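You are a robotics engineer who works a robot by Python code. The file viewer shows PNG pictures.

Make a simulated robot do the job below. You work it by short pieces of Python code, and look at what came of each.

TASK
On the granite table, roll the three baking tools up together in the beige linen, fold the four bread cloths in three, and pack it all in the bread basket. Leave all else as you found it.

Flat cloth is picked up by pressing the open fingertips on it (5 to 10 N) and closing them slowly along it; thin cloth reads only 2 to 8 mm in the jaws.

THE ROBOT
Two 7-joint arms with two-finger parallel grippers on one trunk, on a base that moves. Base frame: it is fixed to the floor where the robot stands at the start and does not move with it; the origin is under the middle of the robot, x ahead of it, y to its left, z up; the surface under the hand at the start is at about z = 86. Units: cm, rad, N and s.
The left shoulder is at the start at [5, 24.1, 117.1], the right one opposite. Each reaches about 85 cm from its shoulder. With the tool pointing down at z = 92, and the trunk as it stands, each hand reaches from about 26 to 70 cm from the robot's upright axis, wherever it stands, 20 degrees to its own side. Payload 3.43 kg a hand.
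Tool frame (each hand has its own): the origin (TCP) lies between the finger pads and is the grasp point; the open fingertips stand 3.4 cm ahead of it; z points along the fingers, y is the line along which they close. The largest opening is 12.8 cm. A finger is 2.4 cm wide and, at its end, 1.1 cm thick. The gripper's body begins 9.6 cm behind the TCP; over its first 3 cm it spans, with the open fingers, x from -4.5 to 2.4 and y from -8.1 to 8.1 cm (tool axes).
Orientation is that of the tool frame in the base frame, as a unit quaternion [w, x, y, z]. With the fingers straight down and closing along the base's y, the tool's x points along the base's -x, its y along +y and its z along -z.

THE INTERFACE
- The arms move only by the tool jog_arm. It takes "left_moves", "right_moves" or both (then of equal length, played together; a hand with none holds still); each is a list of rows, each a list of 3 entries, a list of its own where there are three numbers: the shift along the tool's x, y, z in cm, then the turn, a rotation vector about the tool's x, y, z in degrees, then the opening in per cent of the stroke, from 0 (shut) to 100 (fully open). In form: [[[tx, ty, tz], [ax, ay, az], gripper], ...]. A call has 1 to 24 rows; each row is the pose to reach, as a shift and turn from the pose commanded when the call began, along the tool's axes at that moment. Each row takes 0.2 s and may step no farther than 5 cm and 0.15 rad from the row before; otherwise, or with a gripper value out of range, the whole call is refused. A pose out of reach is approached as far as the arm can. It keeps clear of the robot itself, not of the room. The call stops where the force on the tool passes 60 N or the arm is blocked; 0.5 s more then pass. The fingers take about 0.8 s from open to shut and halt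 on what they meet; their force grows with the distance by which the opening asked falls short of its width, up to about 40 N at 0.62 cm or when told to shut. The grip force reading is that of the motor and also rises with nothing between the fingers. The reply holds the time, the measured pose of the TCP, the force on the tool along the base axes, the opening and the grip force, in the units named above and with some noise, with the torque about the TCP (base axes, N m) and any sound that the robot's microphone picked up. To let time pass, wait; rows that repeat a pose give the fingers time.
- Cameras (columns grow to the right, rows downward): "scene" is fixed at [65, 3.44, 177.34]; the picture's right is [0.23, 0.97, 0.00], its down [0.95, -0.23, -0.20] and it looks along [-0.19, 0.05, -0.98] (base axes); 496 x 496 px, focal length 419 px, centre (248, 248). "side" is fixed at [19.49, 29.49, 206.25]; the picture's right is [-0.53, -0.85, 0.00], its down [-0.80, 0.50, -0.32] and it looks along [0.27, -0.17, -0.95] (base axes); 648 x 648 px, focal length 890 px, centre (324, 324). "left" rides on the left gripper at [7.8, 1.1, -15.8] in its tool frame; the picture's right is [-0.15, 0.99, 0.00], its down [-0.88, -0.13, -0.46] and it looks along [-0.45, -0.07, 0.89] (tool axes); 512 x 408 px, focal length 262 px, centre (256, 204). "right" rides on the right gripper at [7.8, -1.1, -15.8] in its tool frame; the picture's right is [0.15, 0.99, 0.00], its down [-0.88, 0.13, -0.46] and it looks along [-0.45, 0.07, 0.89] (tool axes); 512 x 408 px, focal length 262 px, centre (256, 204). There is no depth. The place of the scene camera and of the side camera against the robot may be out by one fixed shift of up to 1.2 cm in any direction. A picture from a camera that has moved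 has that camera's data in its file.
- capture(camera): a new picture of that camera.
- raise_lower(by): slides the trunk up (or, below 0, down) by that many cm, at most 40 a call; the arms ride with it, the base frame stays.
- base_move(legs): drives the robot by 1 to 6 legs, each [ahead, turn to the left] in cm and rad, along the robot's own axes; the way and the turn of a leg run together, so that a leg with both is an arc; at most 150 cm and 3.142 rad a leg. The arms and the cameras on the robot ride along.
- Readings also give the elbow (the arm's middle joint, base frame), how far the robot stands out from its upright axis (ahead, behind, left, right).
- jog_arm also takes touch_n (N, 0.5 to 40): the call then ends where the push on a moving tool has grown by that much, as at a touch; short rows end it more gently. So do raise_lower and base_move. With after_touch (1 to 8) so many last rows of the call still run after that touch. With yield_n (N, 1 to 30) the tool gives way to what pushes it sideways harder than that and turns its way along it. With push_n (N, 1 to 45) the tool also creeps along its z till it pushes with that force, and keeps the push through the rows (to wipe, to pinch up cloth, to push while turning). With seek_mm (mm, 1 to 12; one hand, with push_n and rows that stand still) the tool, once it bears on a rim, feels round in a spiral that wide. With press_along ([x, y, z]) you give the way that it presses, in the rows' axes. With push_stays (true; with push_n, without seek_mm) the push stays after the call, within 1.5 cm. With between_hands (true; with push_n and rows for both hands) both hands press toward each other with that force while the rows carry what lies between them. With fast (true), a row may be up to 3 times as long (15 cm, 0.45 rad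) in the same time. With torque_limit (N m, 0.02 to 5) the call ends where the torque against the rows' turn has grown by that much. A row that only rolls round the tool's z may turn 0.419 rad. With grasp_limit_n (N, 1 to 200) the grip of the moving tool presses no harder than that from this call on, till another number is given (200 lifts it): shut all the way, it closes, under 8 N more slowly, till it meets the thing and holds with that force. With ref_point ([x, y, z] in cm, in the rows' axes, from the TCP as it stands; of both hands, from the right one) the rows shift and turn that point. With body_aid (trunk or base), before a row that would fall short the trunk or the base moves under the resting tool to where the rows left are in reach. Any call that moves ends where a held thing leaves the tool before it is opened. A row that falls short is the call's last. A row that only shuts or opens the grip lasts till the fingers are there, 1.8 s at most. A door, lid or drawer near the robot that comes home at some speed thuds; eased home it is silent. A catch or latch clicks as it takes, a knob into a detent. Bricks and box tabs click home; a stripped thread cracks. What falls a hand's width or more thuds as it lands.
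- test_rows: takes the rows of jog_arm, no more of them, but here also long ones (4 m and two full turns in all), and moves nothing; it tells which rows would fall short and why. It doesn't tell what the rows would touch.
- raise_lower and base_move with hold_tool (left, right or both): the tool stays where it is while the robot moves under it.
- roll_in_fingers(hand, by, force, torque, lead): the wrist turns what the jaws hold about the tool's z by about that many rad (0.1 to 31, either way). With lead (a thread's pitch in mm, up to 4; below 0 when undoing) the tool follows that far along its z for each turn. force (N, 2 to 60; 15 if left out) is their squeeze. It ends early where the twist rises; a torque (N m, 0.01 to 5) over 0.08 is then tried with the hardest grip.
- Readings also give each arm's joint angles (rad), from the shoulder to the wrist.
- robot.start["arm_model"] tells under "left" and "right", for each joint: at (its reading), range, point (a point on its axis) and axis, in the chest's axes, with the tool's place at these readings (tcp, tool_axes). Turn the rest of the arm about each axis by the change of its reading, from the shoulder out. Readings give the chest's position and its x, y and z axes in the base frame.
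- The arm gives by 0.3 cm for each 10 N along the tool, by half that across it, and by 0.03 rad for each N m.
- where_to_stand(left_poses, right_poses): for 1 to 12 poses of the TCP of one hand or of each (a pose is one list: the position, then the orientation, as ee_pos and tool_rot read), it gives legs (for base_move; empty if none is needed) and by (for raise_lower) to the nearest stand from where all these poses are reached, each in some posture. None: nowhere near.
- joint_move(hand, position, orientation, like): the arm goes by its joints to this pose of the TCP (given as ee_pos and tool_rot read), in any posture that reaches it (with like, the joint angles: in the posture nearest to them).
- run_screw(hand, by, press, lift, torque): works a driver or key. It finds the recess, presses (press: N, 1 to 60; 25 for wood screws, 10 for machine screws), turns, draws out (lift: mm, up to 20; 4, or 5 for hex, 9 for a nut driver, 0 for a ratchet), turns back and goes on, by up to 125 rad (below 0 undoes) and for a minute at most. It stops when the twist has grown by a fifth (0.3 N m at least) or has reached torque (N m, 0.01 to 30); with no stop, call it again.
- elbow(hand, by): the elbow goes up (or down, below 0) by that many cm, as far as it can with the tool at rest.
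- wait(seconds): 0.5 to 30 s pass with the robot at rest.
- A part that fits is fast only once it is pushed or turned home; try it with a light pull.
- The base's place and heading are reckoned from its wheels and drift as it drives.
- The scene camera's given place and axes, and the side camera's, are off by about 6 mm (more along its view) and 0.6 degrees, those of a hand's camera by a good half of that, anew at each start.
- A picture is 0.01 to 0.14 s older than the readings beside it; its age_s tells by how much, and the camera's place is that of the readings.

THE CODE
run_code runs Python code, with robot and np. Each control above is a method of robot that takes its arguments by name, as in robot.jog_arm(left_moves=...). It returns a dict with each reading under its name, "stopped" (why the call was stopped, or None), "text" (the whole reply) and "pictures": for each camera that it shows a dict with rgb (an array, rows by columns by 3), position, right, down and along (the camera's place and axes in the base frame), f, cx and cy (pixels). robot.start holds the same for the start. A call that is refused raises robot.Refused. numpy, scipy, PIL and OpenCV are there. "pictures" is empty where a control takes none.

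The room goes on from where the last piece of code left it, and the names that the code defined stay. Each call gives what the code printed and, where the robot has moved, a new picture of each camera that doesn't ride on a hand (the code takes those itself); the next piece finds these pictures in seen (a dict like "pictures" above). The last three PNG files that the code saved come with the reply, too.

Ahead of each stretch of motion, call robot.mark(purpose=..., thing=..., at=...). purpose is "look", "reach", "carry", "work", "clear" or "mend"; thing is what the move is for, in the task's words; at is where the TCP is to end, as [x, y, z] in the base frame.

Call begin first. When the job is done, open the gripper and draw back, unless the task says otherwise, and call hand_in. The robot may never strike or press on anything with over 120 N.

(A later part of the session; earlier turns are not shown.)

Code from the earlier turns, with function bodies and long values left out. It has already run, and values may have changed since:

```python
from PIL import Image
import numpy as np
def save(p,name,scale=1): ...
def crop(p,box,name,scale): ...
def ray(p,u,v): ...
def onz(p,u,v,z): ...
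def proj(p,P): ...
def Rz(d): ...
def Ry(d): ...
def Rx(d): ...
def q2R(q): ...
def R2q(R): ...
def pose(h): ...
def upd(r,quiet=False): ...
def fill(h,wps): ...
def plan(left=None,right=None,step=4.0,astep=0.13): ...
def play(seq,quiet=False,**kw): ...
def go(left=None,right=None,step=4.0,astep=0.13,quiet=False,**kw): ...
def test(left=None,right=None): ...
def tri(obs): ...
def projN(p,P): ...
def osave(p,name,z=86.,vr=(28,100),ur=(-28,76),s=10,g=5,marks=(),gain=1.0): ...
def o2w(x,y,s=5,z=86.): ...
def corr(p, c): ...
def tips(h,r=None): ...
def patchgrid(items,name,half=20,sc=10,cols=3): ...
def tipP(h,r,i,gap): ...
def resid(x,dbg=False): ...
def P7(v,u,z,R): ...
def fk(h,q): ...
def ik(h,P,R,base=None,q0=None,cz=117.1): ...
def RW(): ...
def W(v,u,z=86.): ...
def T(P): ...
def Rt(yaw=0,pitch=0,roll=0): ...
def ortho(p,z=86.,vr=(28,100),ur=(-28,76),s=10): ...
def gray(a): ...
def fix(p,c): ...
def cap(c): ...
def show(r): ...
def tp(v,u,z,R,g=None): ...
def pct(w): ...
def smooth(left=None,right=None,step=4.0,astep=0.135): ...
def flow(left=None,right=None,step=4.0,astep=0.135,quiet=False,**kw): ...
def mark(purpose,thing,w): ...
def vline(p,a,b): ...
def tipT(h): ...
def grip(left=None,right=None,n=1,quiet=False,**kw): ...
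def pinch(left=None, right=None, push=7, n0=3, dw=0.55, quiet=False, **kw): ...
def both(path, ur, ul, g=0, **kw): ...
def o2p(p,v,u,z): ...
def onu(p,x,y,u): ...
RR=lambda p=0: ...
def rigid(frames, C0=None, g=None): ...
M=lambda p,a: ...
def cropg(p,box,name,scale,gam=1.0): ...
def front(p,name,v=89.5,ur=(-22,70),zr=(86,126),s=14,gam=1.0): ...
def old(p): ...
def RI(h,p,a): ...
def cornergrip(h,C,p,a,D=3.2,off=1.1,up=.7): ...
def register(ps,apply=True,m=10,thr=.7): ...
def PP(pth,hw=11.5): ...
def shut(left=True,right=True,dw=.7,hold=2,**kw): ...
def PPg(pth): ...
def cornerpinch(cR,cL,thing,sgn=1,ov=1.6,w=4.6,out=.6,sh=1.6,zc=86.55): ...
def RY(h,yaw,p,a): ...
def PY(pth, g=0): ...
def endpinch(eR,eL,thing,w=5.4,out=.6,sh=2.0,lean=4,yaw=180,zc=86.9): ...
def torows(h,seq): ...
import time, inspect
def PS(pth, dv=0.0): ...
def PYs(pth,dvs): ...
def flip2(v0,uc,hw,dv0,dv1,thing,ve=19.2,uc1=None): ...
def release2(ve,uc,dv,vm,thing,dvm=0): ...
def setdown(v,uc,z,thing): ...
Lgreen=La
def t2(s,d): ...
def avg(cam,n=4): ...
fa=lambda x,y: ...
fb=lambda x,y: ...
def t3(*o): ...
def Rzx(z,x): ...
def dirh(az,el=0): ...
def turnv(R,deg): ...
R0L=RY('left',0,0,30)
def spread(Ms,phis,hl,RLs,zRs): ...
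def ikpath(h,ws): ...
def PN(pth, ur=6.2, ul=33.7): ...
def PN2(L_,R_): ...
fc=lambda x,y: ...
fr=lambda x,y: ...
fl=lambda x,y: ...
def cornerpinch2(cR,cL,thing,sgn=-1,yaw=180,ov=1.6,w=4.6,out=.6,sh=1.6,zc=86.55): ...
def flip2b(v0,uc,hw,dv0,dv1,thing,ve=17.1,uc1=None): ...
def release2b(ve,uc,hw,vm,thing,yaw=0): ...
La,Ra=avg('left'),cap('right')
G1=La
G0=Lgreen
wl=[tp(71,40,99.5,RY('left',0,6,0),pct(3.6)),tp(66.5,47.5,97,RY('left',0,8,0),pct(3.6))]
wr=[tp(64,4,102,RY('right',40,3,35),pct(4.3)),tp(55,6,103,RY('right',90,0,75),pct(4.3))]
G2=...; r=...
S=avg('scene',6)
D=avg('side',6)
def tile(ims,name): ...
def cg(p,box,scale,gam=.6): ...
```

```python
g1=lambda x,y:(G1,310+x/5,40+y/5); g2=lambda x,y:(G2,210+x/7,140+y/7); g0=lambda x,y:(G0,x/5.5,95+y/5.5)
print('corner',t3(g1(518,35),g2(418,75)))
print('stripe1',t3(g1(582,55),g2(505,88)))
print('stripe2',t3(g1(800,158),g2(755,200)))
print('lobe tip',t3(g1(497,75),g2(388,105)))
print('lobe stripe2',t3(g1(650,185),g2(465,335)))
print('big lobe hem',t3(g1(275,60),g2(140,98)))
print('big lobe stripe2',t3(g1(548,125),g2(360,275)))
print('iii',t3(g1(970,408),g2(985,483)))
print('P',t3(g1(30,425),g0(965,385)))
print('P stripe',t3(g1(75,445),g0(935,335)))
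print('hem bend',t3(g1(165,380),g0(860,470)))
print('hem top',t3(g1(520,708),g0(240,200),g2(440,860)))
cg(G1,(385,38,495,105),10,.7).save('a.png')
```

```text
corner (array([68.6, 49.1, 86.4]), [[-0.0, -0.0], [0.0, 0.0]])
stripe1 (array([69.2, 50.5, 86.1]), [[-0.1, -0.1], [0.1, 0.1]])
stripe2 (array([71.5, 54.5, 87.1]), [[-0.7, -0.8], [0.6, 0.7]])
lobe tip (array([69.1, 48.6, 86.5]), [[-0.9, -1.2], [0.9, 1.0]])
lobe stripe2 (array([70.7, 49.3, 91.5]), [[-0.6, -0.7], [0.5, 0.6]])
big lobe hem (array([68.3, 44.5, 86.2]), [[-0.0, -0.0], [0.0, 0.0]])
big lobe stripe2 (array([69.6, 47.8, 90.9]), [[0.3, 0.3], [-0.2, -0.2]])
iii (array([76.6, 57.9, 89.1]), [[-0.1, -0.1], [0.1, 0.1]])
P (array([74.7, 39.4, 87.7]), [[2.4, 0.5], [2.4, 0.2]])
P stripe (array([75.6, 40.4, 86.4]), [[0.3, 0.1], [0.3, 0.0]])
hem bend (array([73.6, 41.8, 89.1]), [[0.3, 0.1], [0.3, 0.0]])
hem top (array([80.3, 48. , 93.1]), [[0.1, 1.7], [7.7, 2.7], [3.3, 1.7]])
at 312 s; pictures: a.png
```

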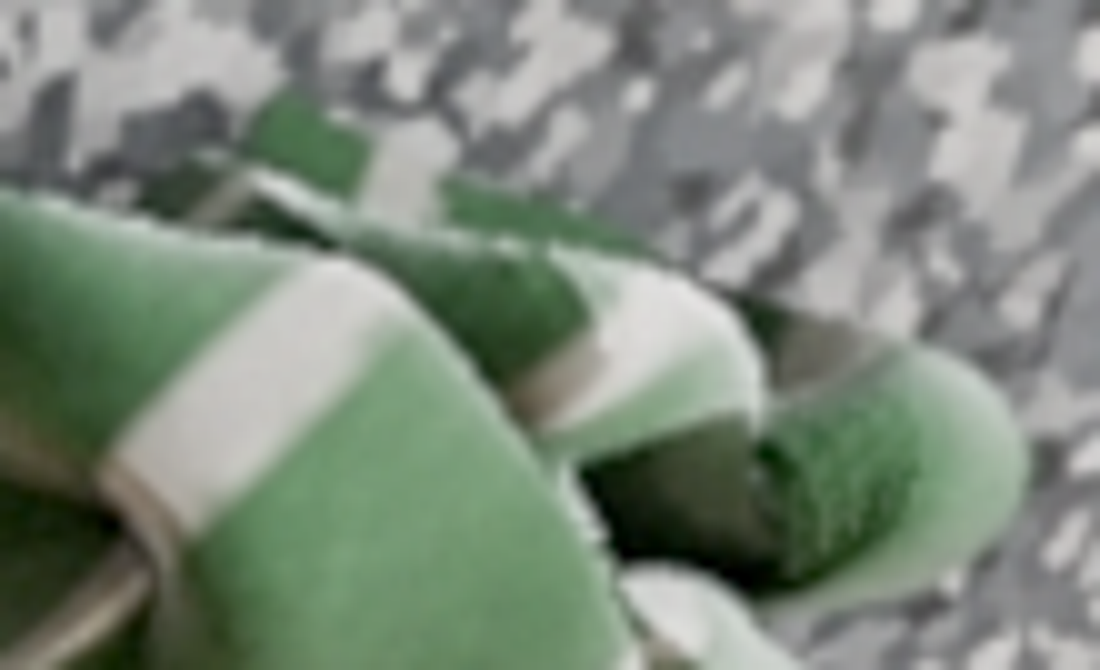

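```python
def curve(p1,pts1,p2,poly2):
    poly2=np.array(poly2,float); t=np.linspace(0,len(poly2)-1,300); Q=np.stack([np.interp(t,range(len(poly2)),poly2[:,i]) for i in(0,1)],1); out=[]
    for a in pts1:
        best=min((np.abs(tri([(p1,*a),(p2,*q)])[1]).sum(),i) for i,q in enumerate(Q)); X=T(tri([(p1,*a),(p2,*Q[best[1]])])[0]); out.append(X); print(np.round(X,1),round(best[0],2),round(t[best[1]],2))
    return np.array(out)
b1=lambda x,y:(462+(x-700)/10,105+y/10); c2=lambda x,y:(210+x/7,140+y/7); a1=lambda x,y:(310+x/5,40+y/5)
print('side edge'); se=curve(G1,[b1(1118,165),b1(1060,197),b1(1000,228),b1(935,260)],G2,[c2(990,480),c2(870,522),c2(750,564)])
print('hem'); he=curve(G1,[b1(1150,210),b1(1163,260),b1(1155,320),b1(1120,375),b1(1000,465),b1(880,540)],G2,[c2(985,483),c2(996,520),c2(990,570),c2(965,615),c2(885,685),c2(750,760)])
print('bright flap silhouette'); bf=curve(G1,[b1(1100,298),b1(1000,290),b1(900,265)],G2,[c2(975,562),c2(940,555),c2(880,542),c2(815,540),c2(700,535)])
```

```text
side edge
[76.6 58.1 88.9] 0.0 0.0
[77.2 58.1 88.3] 0.0 0.09
[77.6 58.  87.9] 0.0 0.23
[78.1 57.7 87.4] 0.0 0.41
hem
[76.9 57.9 89.7] 0.0 0.89
[77.1 57.7 90.3] 0.0 1.67
[77.4 57.2 91.1] 0.0 2.64
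[77.  55.3 93.1] 0.0 3.83
[78.4 55.6 91.8] 0.7 3.95
[80.3 56.4 89.7] 0.0 3.85
bright flap silhouette
[77.7 57.6 89.9] 0.3 0.0
[77.6 56.9 89.5] 0.0 1.19
[77.2 55.8 89.5] 0.0 2.19
at 312 s; pictures: none, as the robot has not moved
```

```python
Rg=RY('left',0,50,0); dG=(RW().T@Rg)[:,2]; tG=np.array([78.7,58.3,87.9])
wl=[tp(70,54,96,RY('left',0,32,0),pct(3.2)),tp(*(tG-6*dG),Rg,pct(3.0))]
r=test(left=wl+[tp(*tG,Rg,pct(3.0))])
if 'every row' in r['text']:
    mark('reach','green bread cloth',tp(*tG,Rg)); r=flow(left=wl,step=2.6,astep=.14)
    G3=avg('left'); save(G3,'La.png',2); cg(G3,(170,90,320,210),7,.7).save('a.png')
    print(proj(G3,W(76.6,58.1,88.9)))
```

```text
every row is in reach
t=313.9 stopped=None chest=[ 12.6  23.4 117. ]
 left: vuz=[71.5  58.4  93.95] tip=[74.12 58.4  91.78] z=[ 0.77  0.   -0.64] y=[-0.  1. -0.] F=[ 2.2 -3.2 -3.1] w=3.02 gf=0.1 j=[1.35, 1.23, -1.57, 1.92, -2.47, 0.82, -2.07] el=[ 30.  76. 114.]
 right: vuz=[ 55.1    2.74 103.88] tip=[ 55.1    6.02 102.99] z=[-0.    0.97 -0.26] y=[ 1.  0. -0.] F=[ 2.5 -0.4 -1.5] w=4.09 gf=0.0 j=[1.23, 1.3, -1.39, 1.72, -0.34, 1.14, -1.59] el=[ 27. -30. 114.]
  >> left joints allow a turn about the tool's z of: [1.047, -6.283]
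[250.97141594 161.27681768]
at 314 s; pictures: scene, side, La.png, a.png
```

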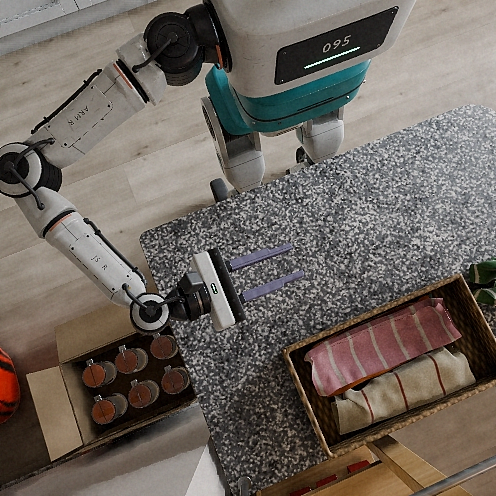

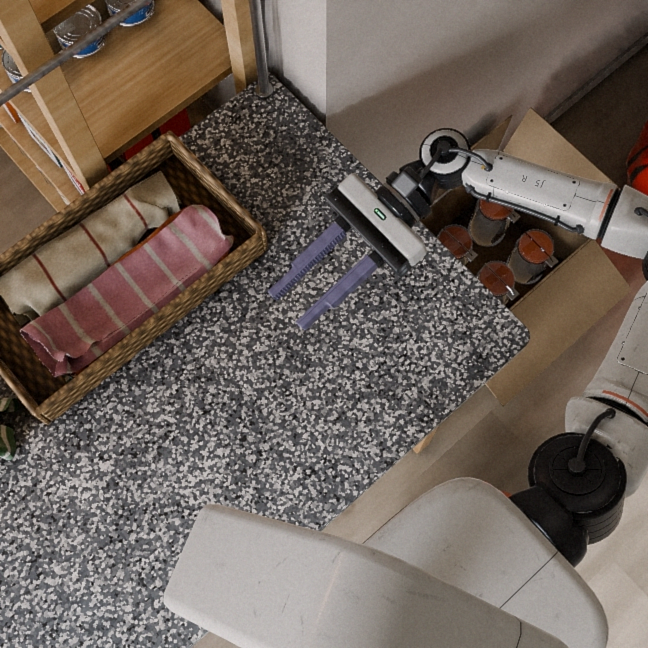

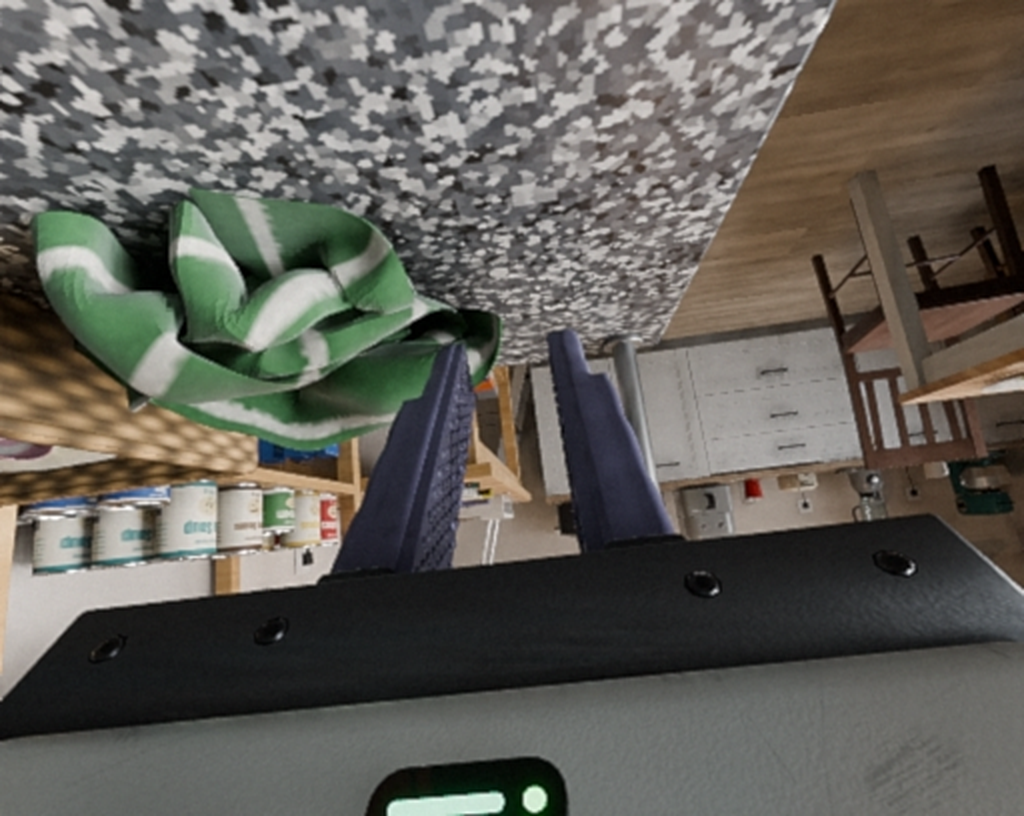

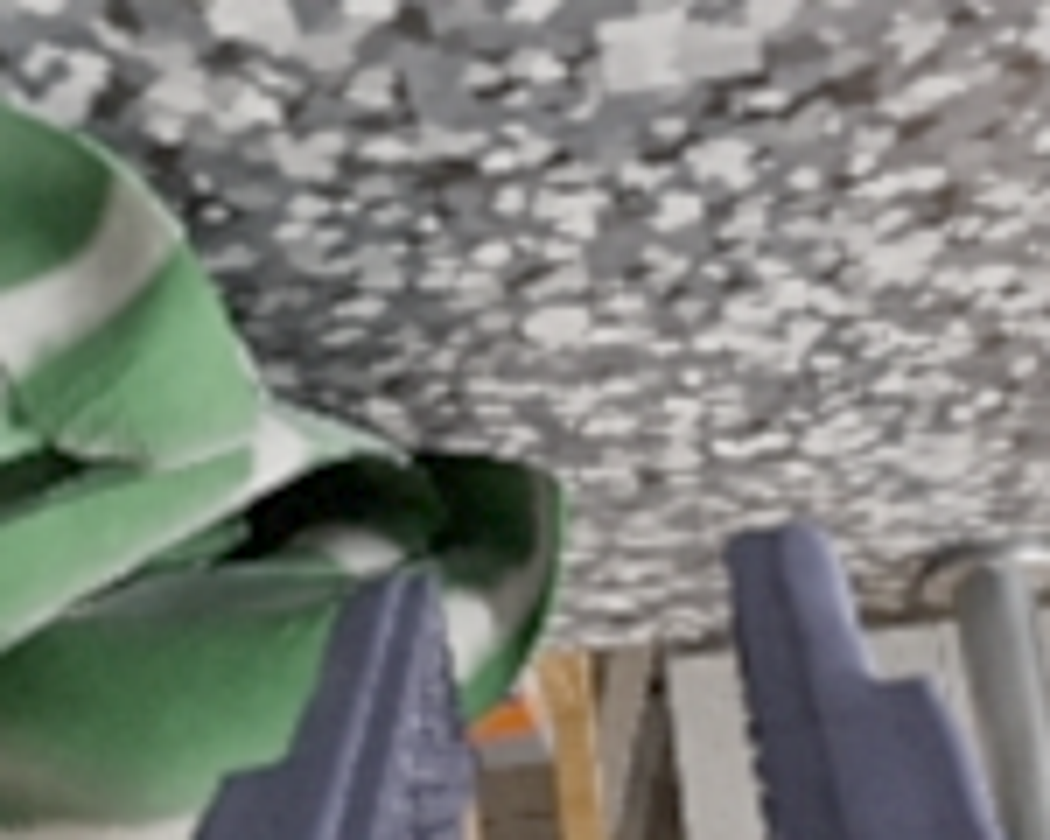

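```python
tG=np.array([78.7,58.4,87.8])
flow(left=[tp(*(tG-2.5*dG),Rg,pct(3.0)),tp(*tG,Rg,pct(3.0))],step=[2,1.2],quiet=True)
mark('work','green bread cloth',tp(tG[0],57.6,tG[2],Rg))
r=play(dict(left=[tp(tG[0],58.4-.8*k/3,tG[2],Rg,pct(3.0*(1-k/3))) for k in (1,2,3,3)]))
La=avg('left'); save(La,'La.png',2); Ra=avg('right'); cropg(Ra,(280,70,400,165),'b.png',8,.7)
```

```text
t=315.9 stopped=None chest=[ 12.6  23.4 117. ]
 left: vuz=[76.04 57.62 90.04] tip=[78.65 57.62 87.86] z=[ 0.77 -0.   -0.64] y=[-0.  1. -0.] F=[ 1.5 -1.2 -1.9] w=0.17 gf=40.1 j=[1.32, 1.08, -1.62, 1.71, -2.51, 0.73, -2.04] el=[ 34.  74. 113.]
 right: vuz=[ 55.11   2.74 103.87] tip=[ 55.11   6.02 102.98] z=[-0.    0.97 -0.26] y=[ 1.  0. -0.] F=[ 2.3 -0.5 -1.3] w=4.09 gf=0.2 j=[1.23, 1.3, -1.39, 1.72, -0.34, 1.14, -1.59] el=[ 27. -30. 114.]
  >> left joints allow a turn about the tool's z of: [1.571, -6.109]
at 316 s; pictures: scene, side, La.png, b.png
```

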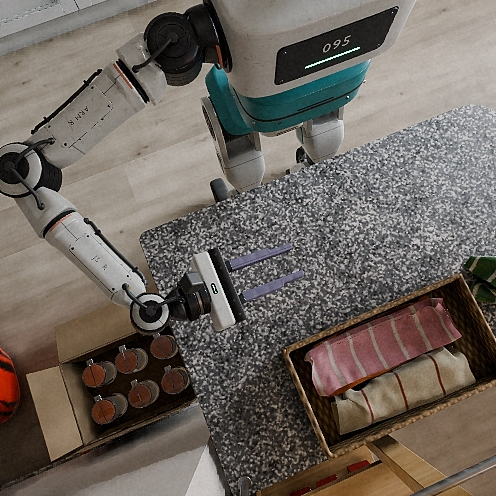

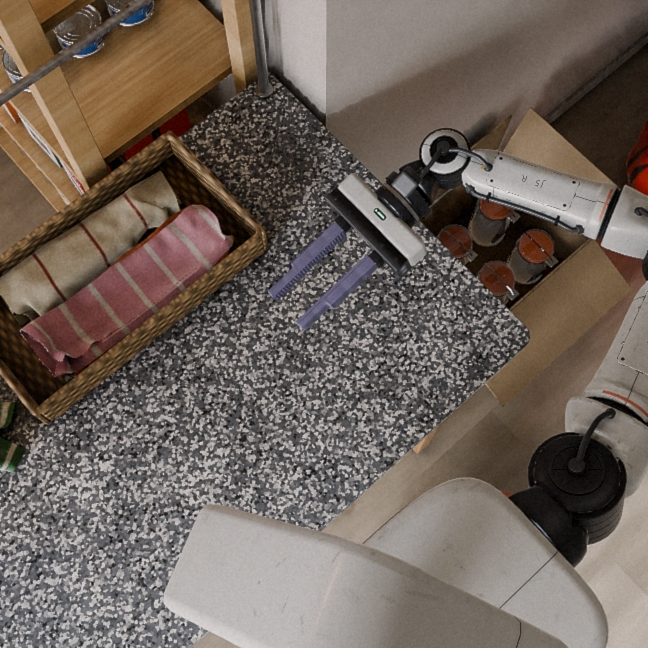

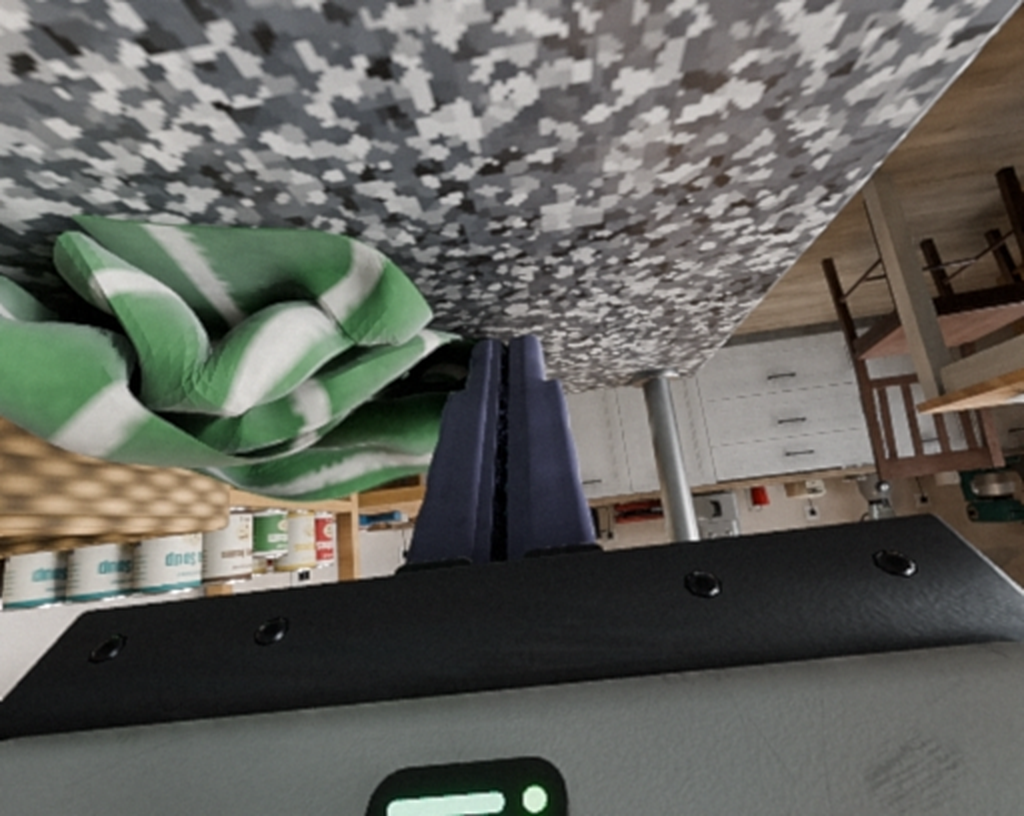

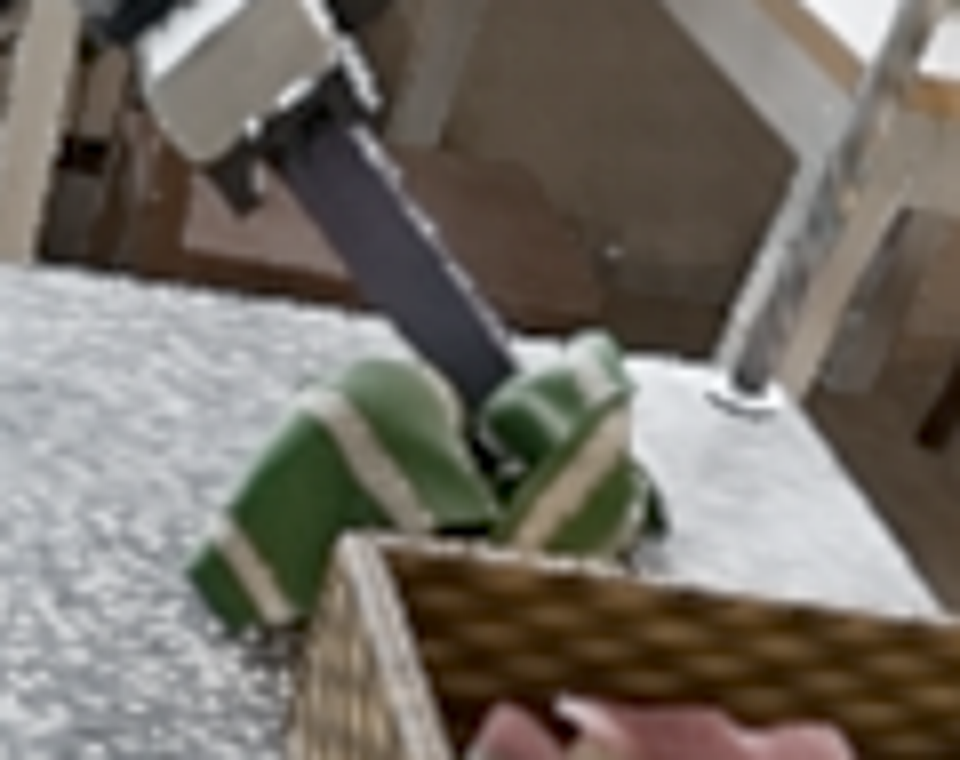

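```python
wl=[tp(76,57,94,RY('left',3,48,0),0),tp(66,53,109,RY('left',30,38,3),0),tp(59,42,126,RY('left',70,30,3),0),tp(60.5,27,133,turnv(R0L,95),0)]
r=test(left=wl)
if 'every row' in r['text']:
    mark('carry','green bread cloth',wl[-1]); r=flow(left=wl,step=[1.8,3,3,2.2],astep=.13,quiet=True)
    r=upd(robot.wait(seconds=3)); time.sleep(2)
    La=avg('left',2); Ra=avg('right',2); S=avg('scene',2); D=cap('side')
    save(La,'La.png',2); save(Ra,'Ra.png',2); cropg(S,(300,130,496,330),'c.png',5,.6)
```

```text
every row is in reach
t=325.5 stopped=None chest=[ 12.6  23.4 117. ]
 left: vuz=[ 58.76  26.99 135.97] tip=[ 60.47  27.13 133.04] z=[ 0.5   0.04 -0.86] y=[-0.86 -0.08 -0.51] F=[ 2.  -0.8 -0.7] w=0.14 gf=39.9 j=[2.52, 0.15, -1.6, 1.15, -1.23, 1.81, -0.47] el=[ 36.  50. 142.]
 right: vuz=[ 55.1    2.73 103.9 ] tip=[ 55.09   6.01 103.01] z=[-0.    0.97 -0.26] y=[ 1.  0. -0.] F=[ 1.6 -1.2 -1.4] w=4.09 gf=0.1 j=[1.23, 1.3, -1.39, 1.72, -0.34, 1.14, -1.59] el=[ 27. -30. 114.]
at 326 s; pictures: scene, side, La.png, Ra.png, c.png
```

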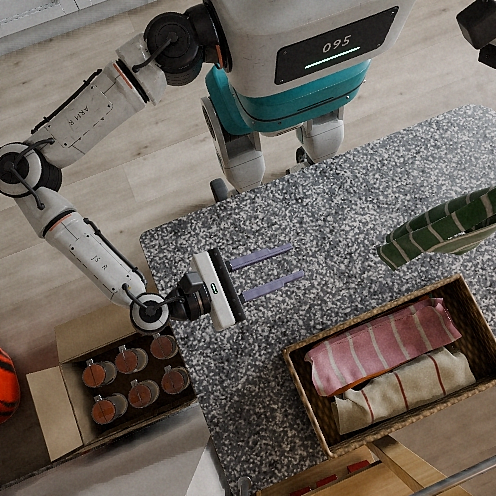

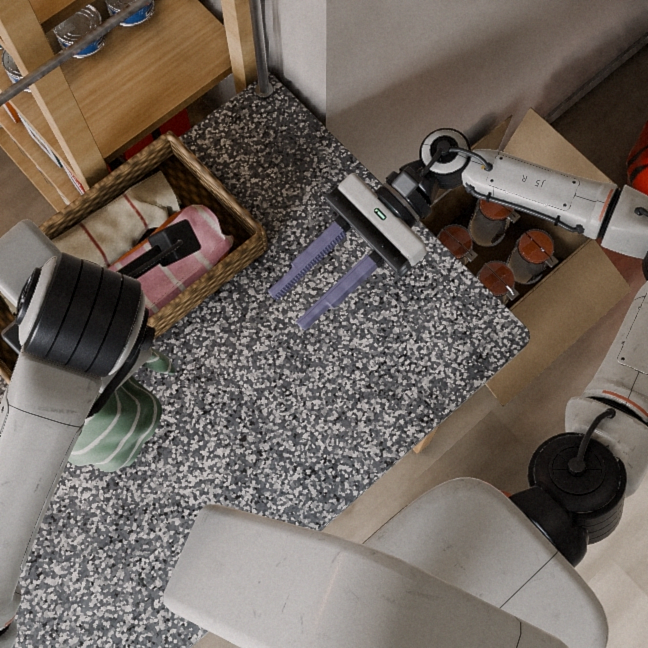

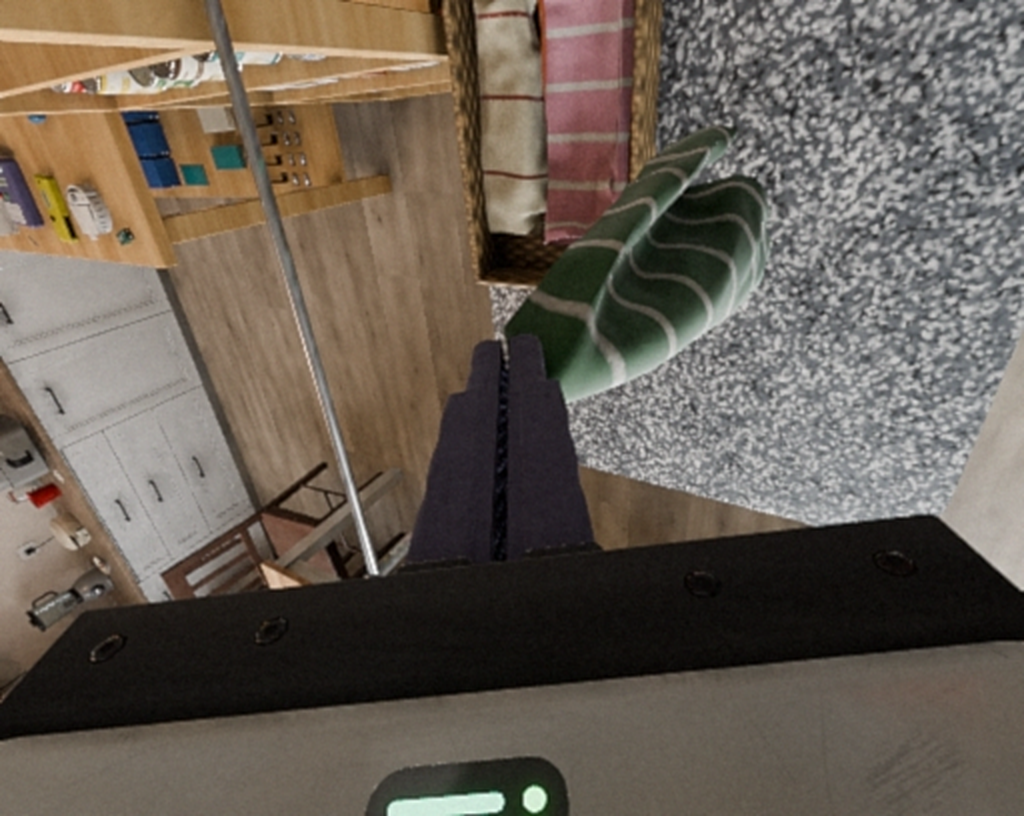

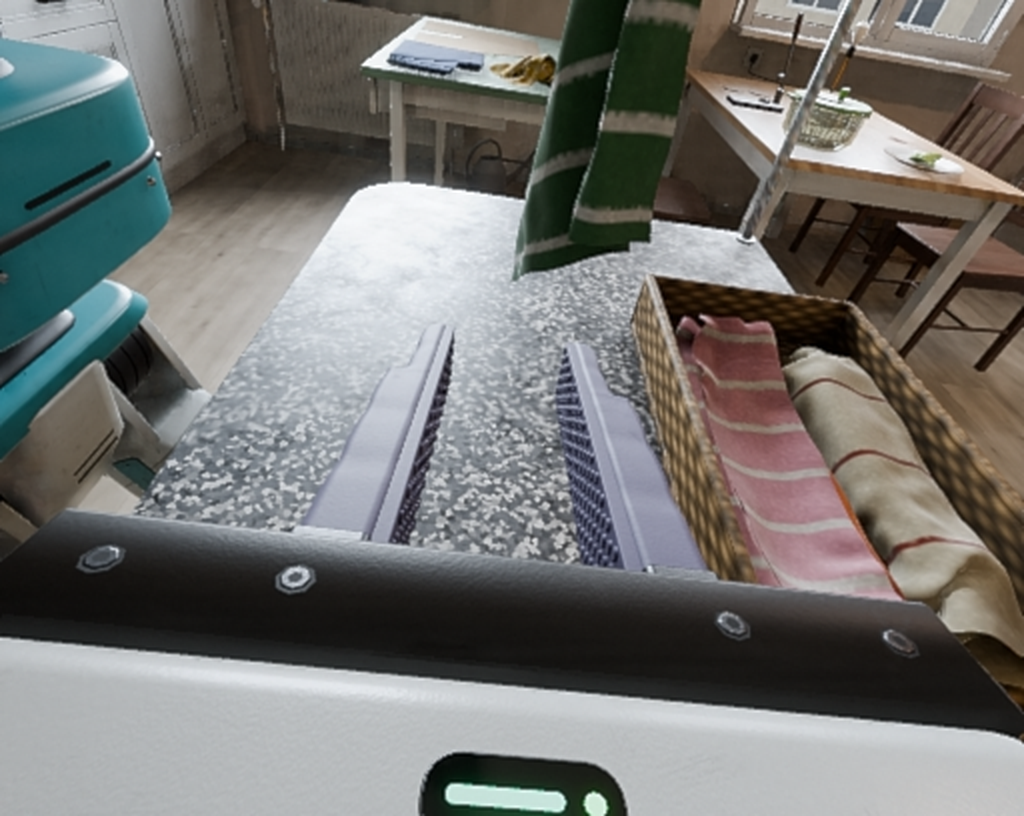

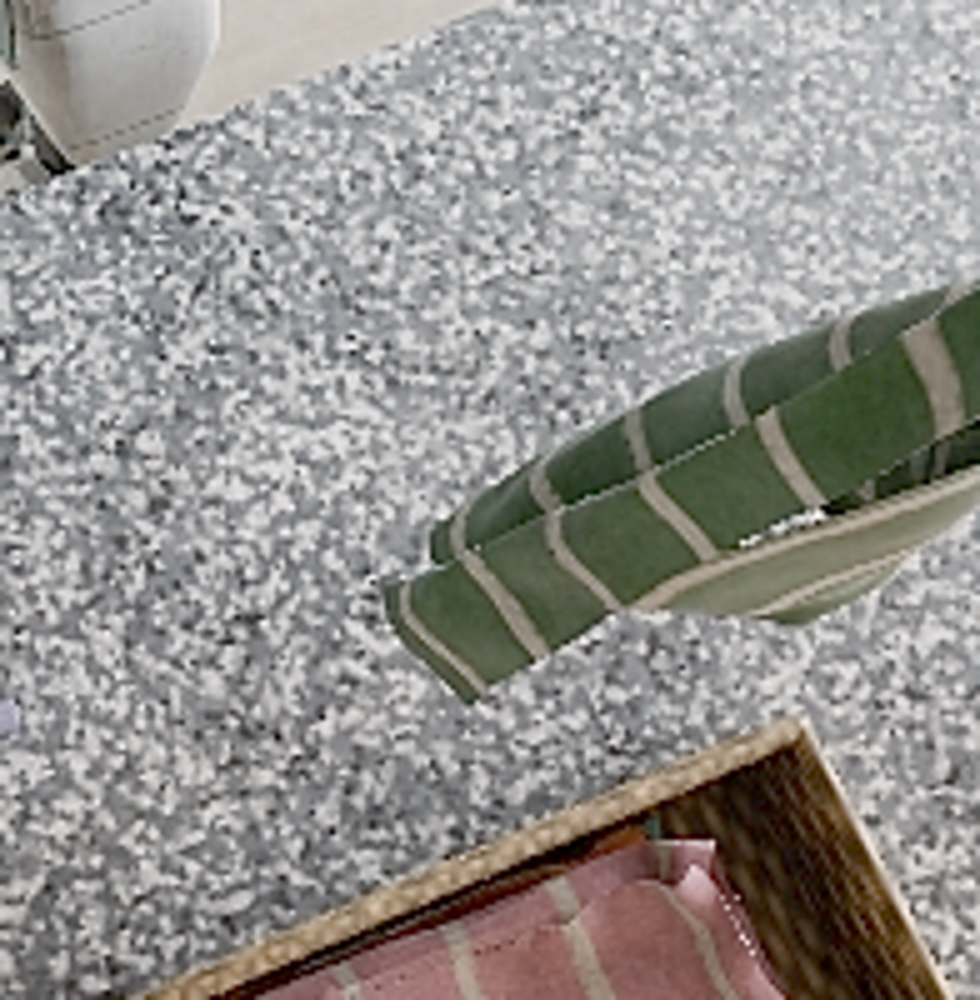

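```python
fc=lambda x,y:(S,300+x/5,130+y/5); fr=lambda x,y:(Ra,x/2,y/2); fl=lambda x,y:(La,x/2,y/2)
print('C2',t3(fr(570,243),fc(382,592)))
print('hem far',t3(fr(650,242),fc(470,703)))
print('stripe1 end',t3(fr(576,212),fc(403,580)))
print('stripe2 end',t3(fr(600,118),fc(462,553)))
print('behind lobe',t3(fr(513,278),fc(432,555)))
tile([cg(Ra,(245,40,355,150),7,.6),cg(La,(300,50,400,160),7,.7)],'a.png'); cg(S,(365,220,450,280),12,.6).save('b.png'); cg(D,(120,335,190,420),9,.7).save('c.png')
```

```text
C2 (array([ 58.5,  20.8, 101.7]), [[0.3, 0.1], [-0.0, -0.2]])
hem far (array([ 63.5,  21.7, 102.1]), [[-0.3, -0.1], [0.0, 0.2]])
stripe1 end (array([ 58.5,  21. , 103.6]), [[0.5, 0.2], [-0.1, -0.4]])
stripe2 end (array([ 58.8,  21.3, 108.6]), [[1.1, 0.4], [-0.2, -0.7]])
behind lobe (array([56.4, 25.4, 96.1]), [[6.5, 2.1], [-1.6, -4.9]])
at 326 s; pictures: a.png, b.png, c.png
```

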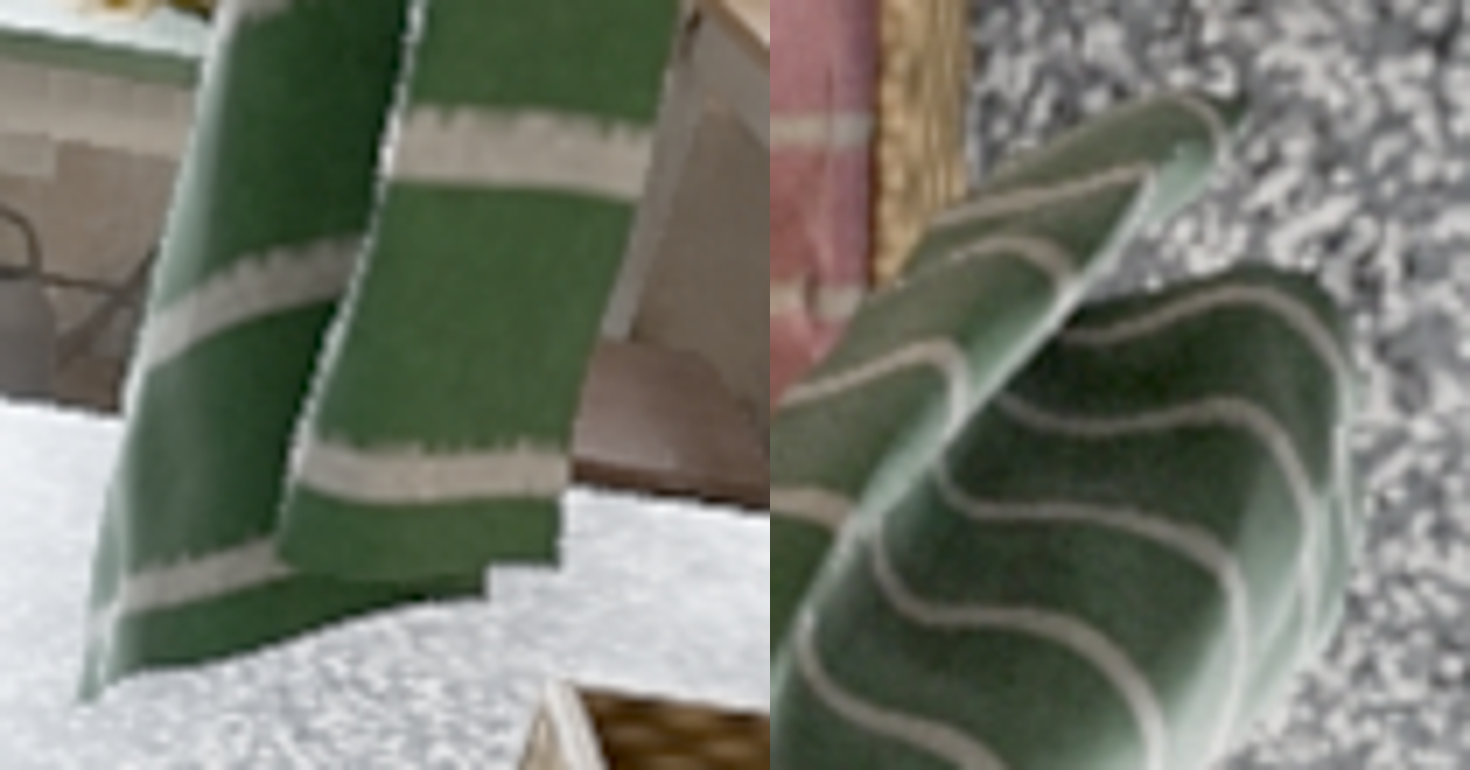

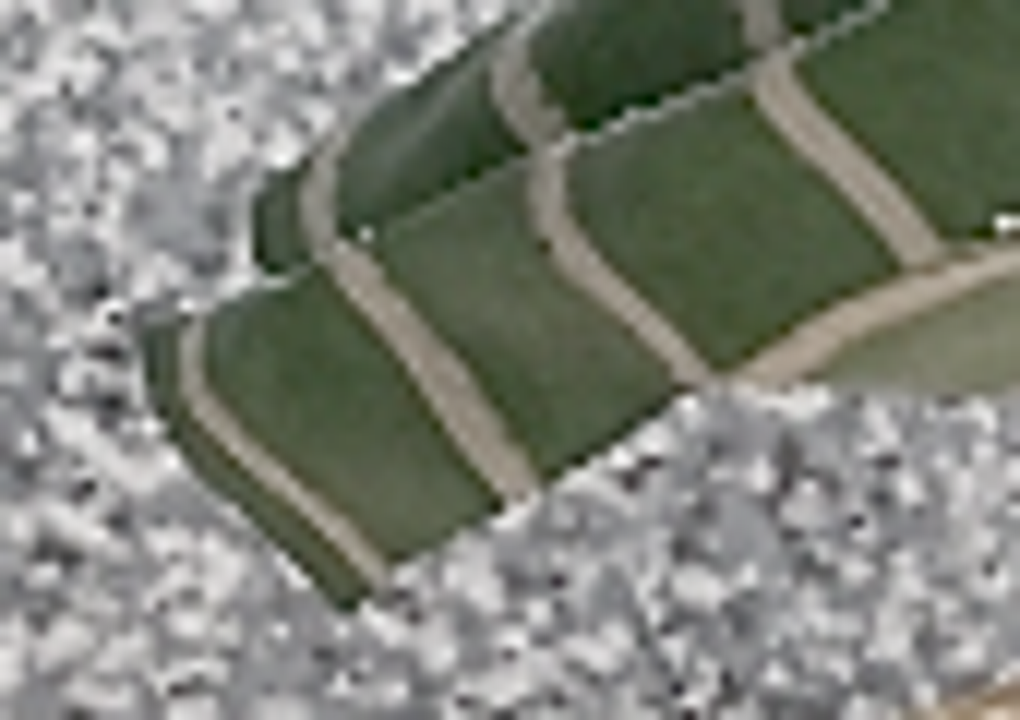

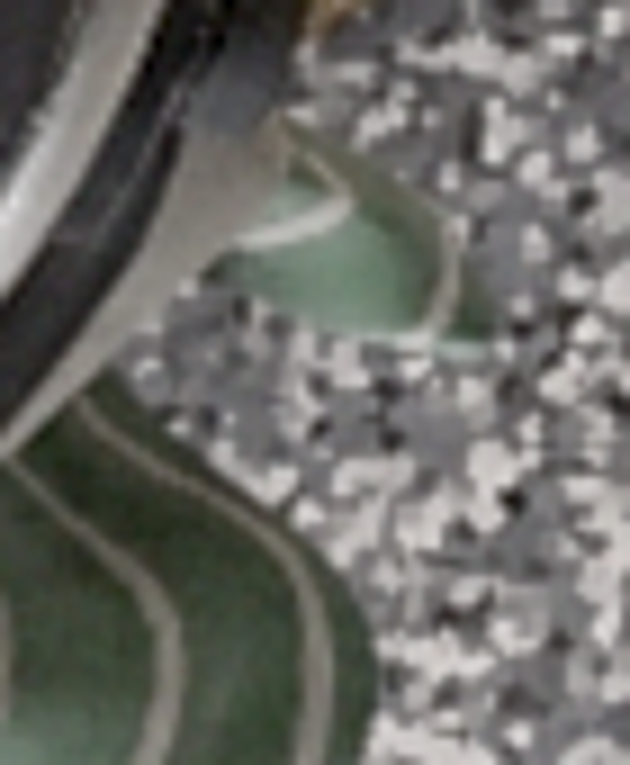

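```python
print('stripe6',t3(fl(533,294),fc(915,337)))
cg(La,(225,130,305,215),10,.6).save('a.png')
d=dirh(71,-8); Rg=Rzx(d,[0,0,1])
wl=[tp(57.5,27.1,133.6,turnv(R0L,120),0),tp(55,27.2,134.2,turnv(R0L,143),0)]
wr=[tp(54.8,10.5,103.3,Rzx(dirh(80,-11),[0,0,1]),pct(4.2)),tp(55.6,14.6,104,Rg,pct(4.2))]
r=test(left=wl,right=wr); ikpath('left',wl)
```

```text
stripe6 (array([ 60.2,  24.6, 130.9]), [[2.1, -3.6], [3.2, -0.3]])
left hand would fall short: row 2 (row 2: the arm would meet the robot's body; short by 1.0 cm and 0.192 rad; the last pose is in reach with the trunk moved by 5.0 cm; with body_aid the robot looks for a place from which the rows are in reach)
[2.59, -0.03, -1.68, 0.97, -1.18, 1.99, -0.12] 0.0
[2.82, -0.35, -2.44, 0.69, -0.52, 2.0, -0.09] 0.02
at 326 s; pictures: scene, side, a.png
```

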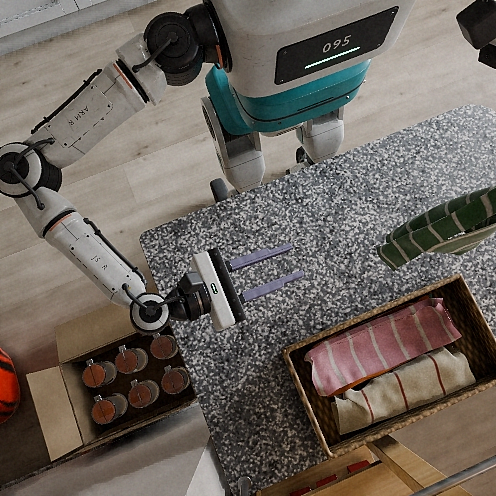

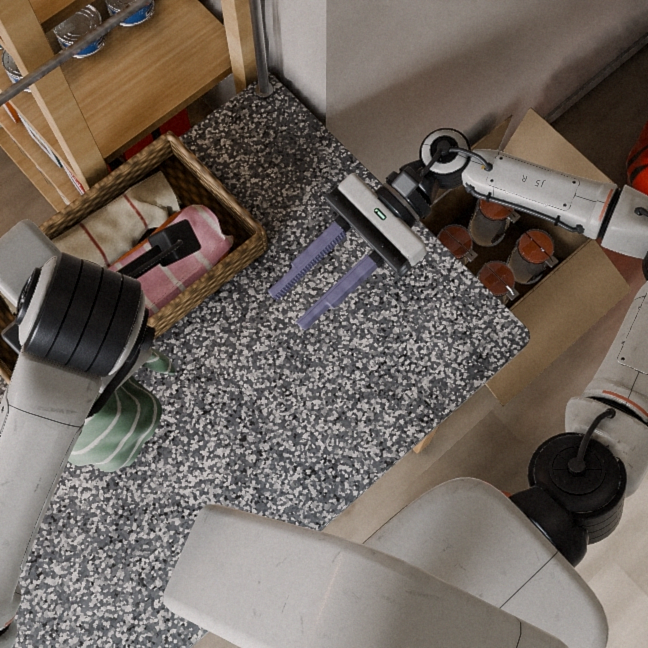

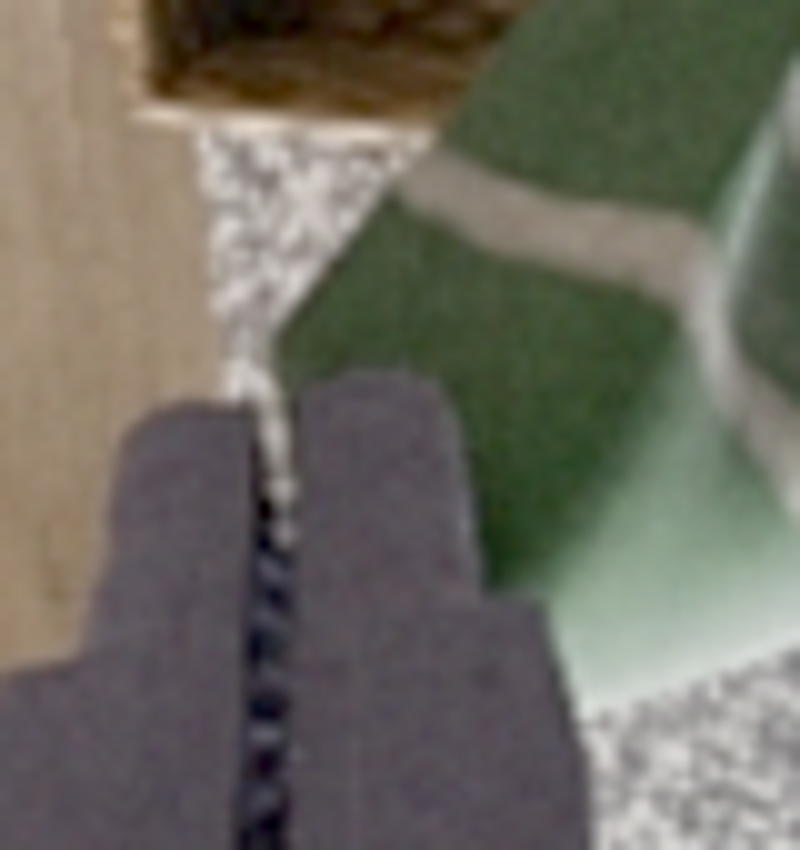

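```python
for yaw,p,a,pos in [(140,22,-12,(56,29,133.5)),(140,22,-6,(56,29,133.5)),(138,24,0,(56,28,133.5)),(135,24,-14,(57,30,133))]:
    R_=RY('left',yaw,p,a); print(yaw,p,a,np.round(-R_[2],2))
    wl=[tp(58,28,133.3,RY('left',118,26,a/2),0),tp(*pos,R_,0)]; r=test(left=wl); ikpath('left',wl[-1:])
```

```text
140 22 -12 [-0.16  0.39  0.91]
every row is in reach
[2.61, 0.04, -1.72, 1.01, -1.07, 2.0, 0.26] 0.0
140 22 -6 [-0.22  0.32  0.92]
every row is in reach
[2.61, 0.13, -1.69, 1.08, -1.04, 1.93, 0.28] 0.0
138 24 0 [-0.3   0.27  0.91]
every row is in reach
[2.6, 0.2, -1.65, 1.17, -1.03, 1.84, 0.29] 0.0
135 24 -14 [-0.13  0.44  0.89]
every row is in reach
[2.6, 0.06, -1.72, 1.06, -1.12, 1.98, 0.19] 0.0
at 326 s; pictures: scene, side
```

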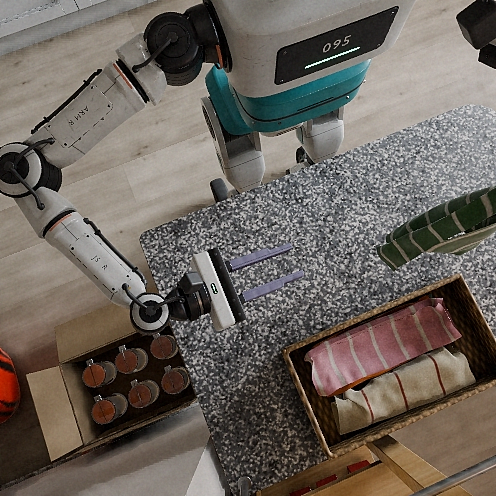

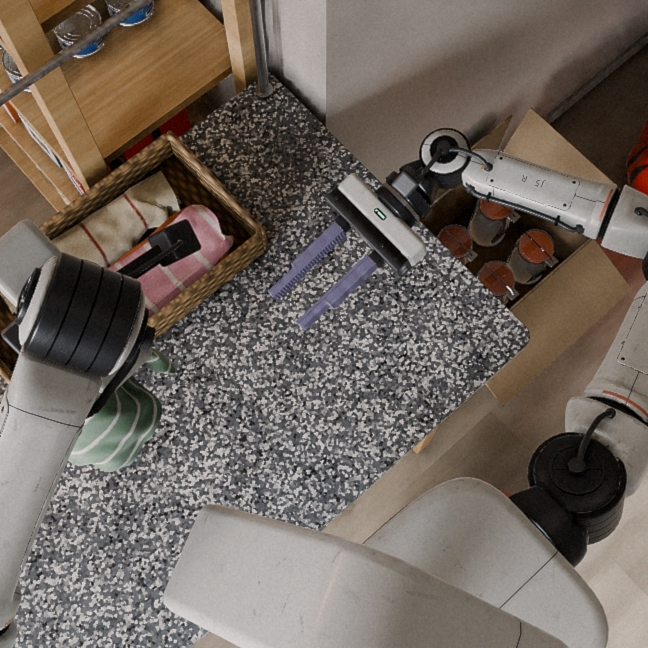

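```python
RLg=RY('left',146,22,-9)
wl=[tp(57.8,28,133.3,RY('left',120,26,-4),0),tp(55.5,28.7,133.5,RLg,0)]
wr=[tp(54.8,10.5,103,Rzx(dirh(80,-11),[0,0,1]),pct(4.2)),tp(55.8,15,103.3,Rg,pct(4.2))]
r=test(left=wl,right=wr)
if 'every row' in r['text']:
    mark('reach','green bread cloth',wr[-1]); r=flow(left=wl,right=wr,step=1.6,astep=.09,quiet=True)
    r=upd(robot.wait(seconds=2.5)); time.sleep(2)
    La=avg('left',2); Ra=avg('right',2); S=avg('scene',2); D=cap('side')
    save(La,'La.png',2); save(Ra,'Ra.png',2); cropg(S,(300,130,496,330),'c.png',5,.6)
```

```text
every row is in reach
t=331.4 stopped=None chest=[ 12.6  23.4 117.2]
 left: vuz=[ 54.25  28.19 136.71] tip=[ 55.49  28.71 133.59] z=[ 0.37  0.15 -0.92] y=[-0.47 -0.82 -0.33] F=[ 2.2 -2.3 -1.5] w=0.14 gf=40.0 j=[2.6, 0.08, -1.68, 1.05, -1.06, 1.98, 0.4] el=[ 34.  48. 144.]
 right: vuz=[ 54.64  11.75 103.74] tip=[ 55.74  14.93 103.26] z=[ 0.32  0.94 -0.14] y=[ 0.95 -0.33  0.  ] F=[ 0.9 -0.6 -1.1] w=4.09 gf=0.0 j=[1.09, 1.34, -1.41, 2.15, -0.17, 0.41, -1.74] el=[ 26. -30. 113.]
at 333 s; pictures: scene, side, La.png, Ra.png, c.png
```

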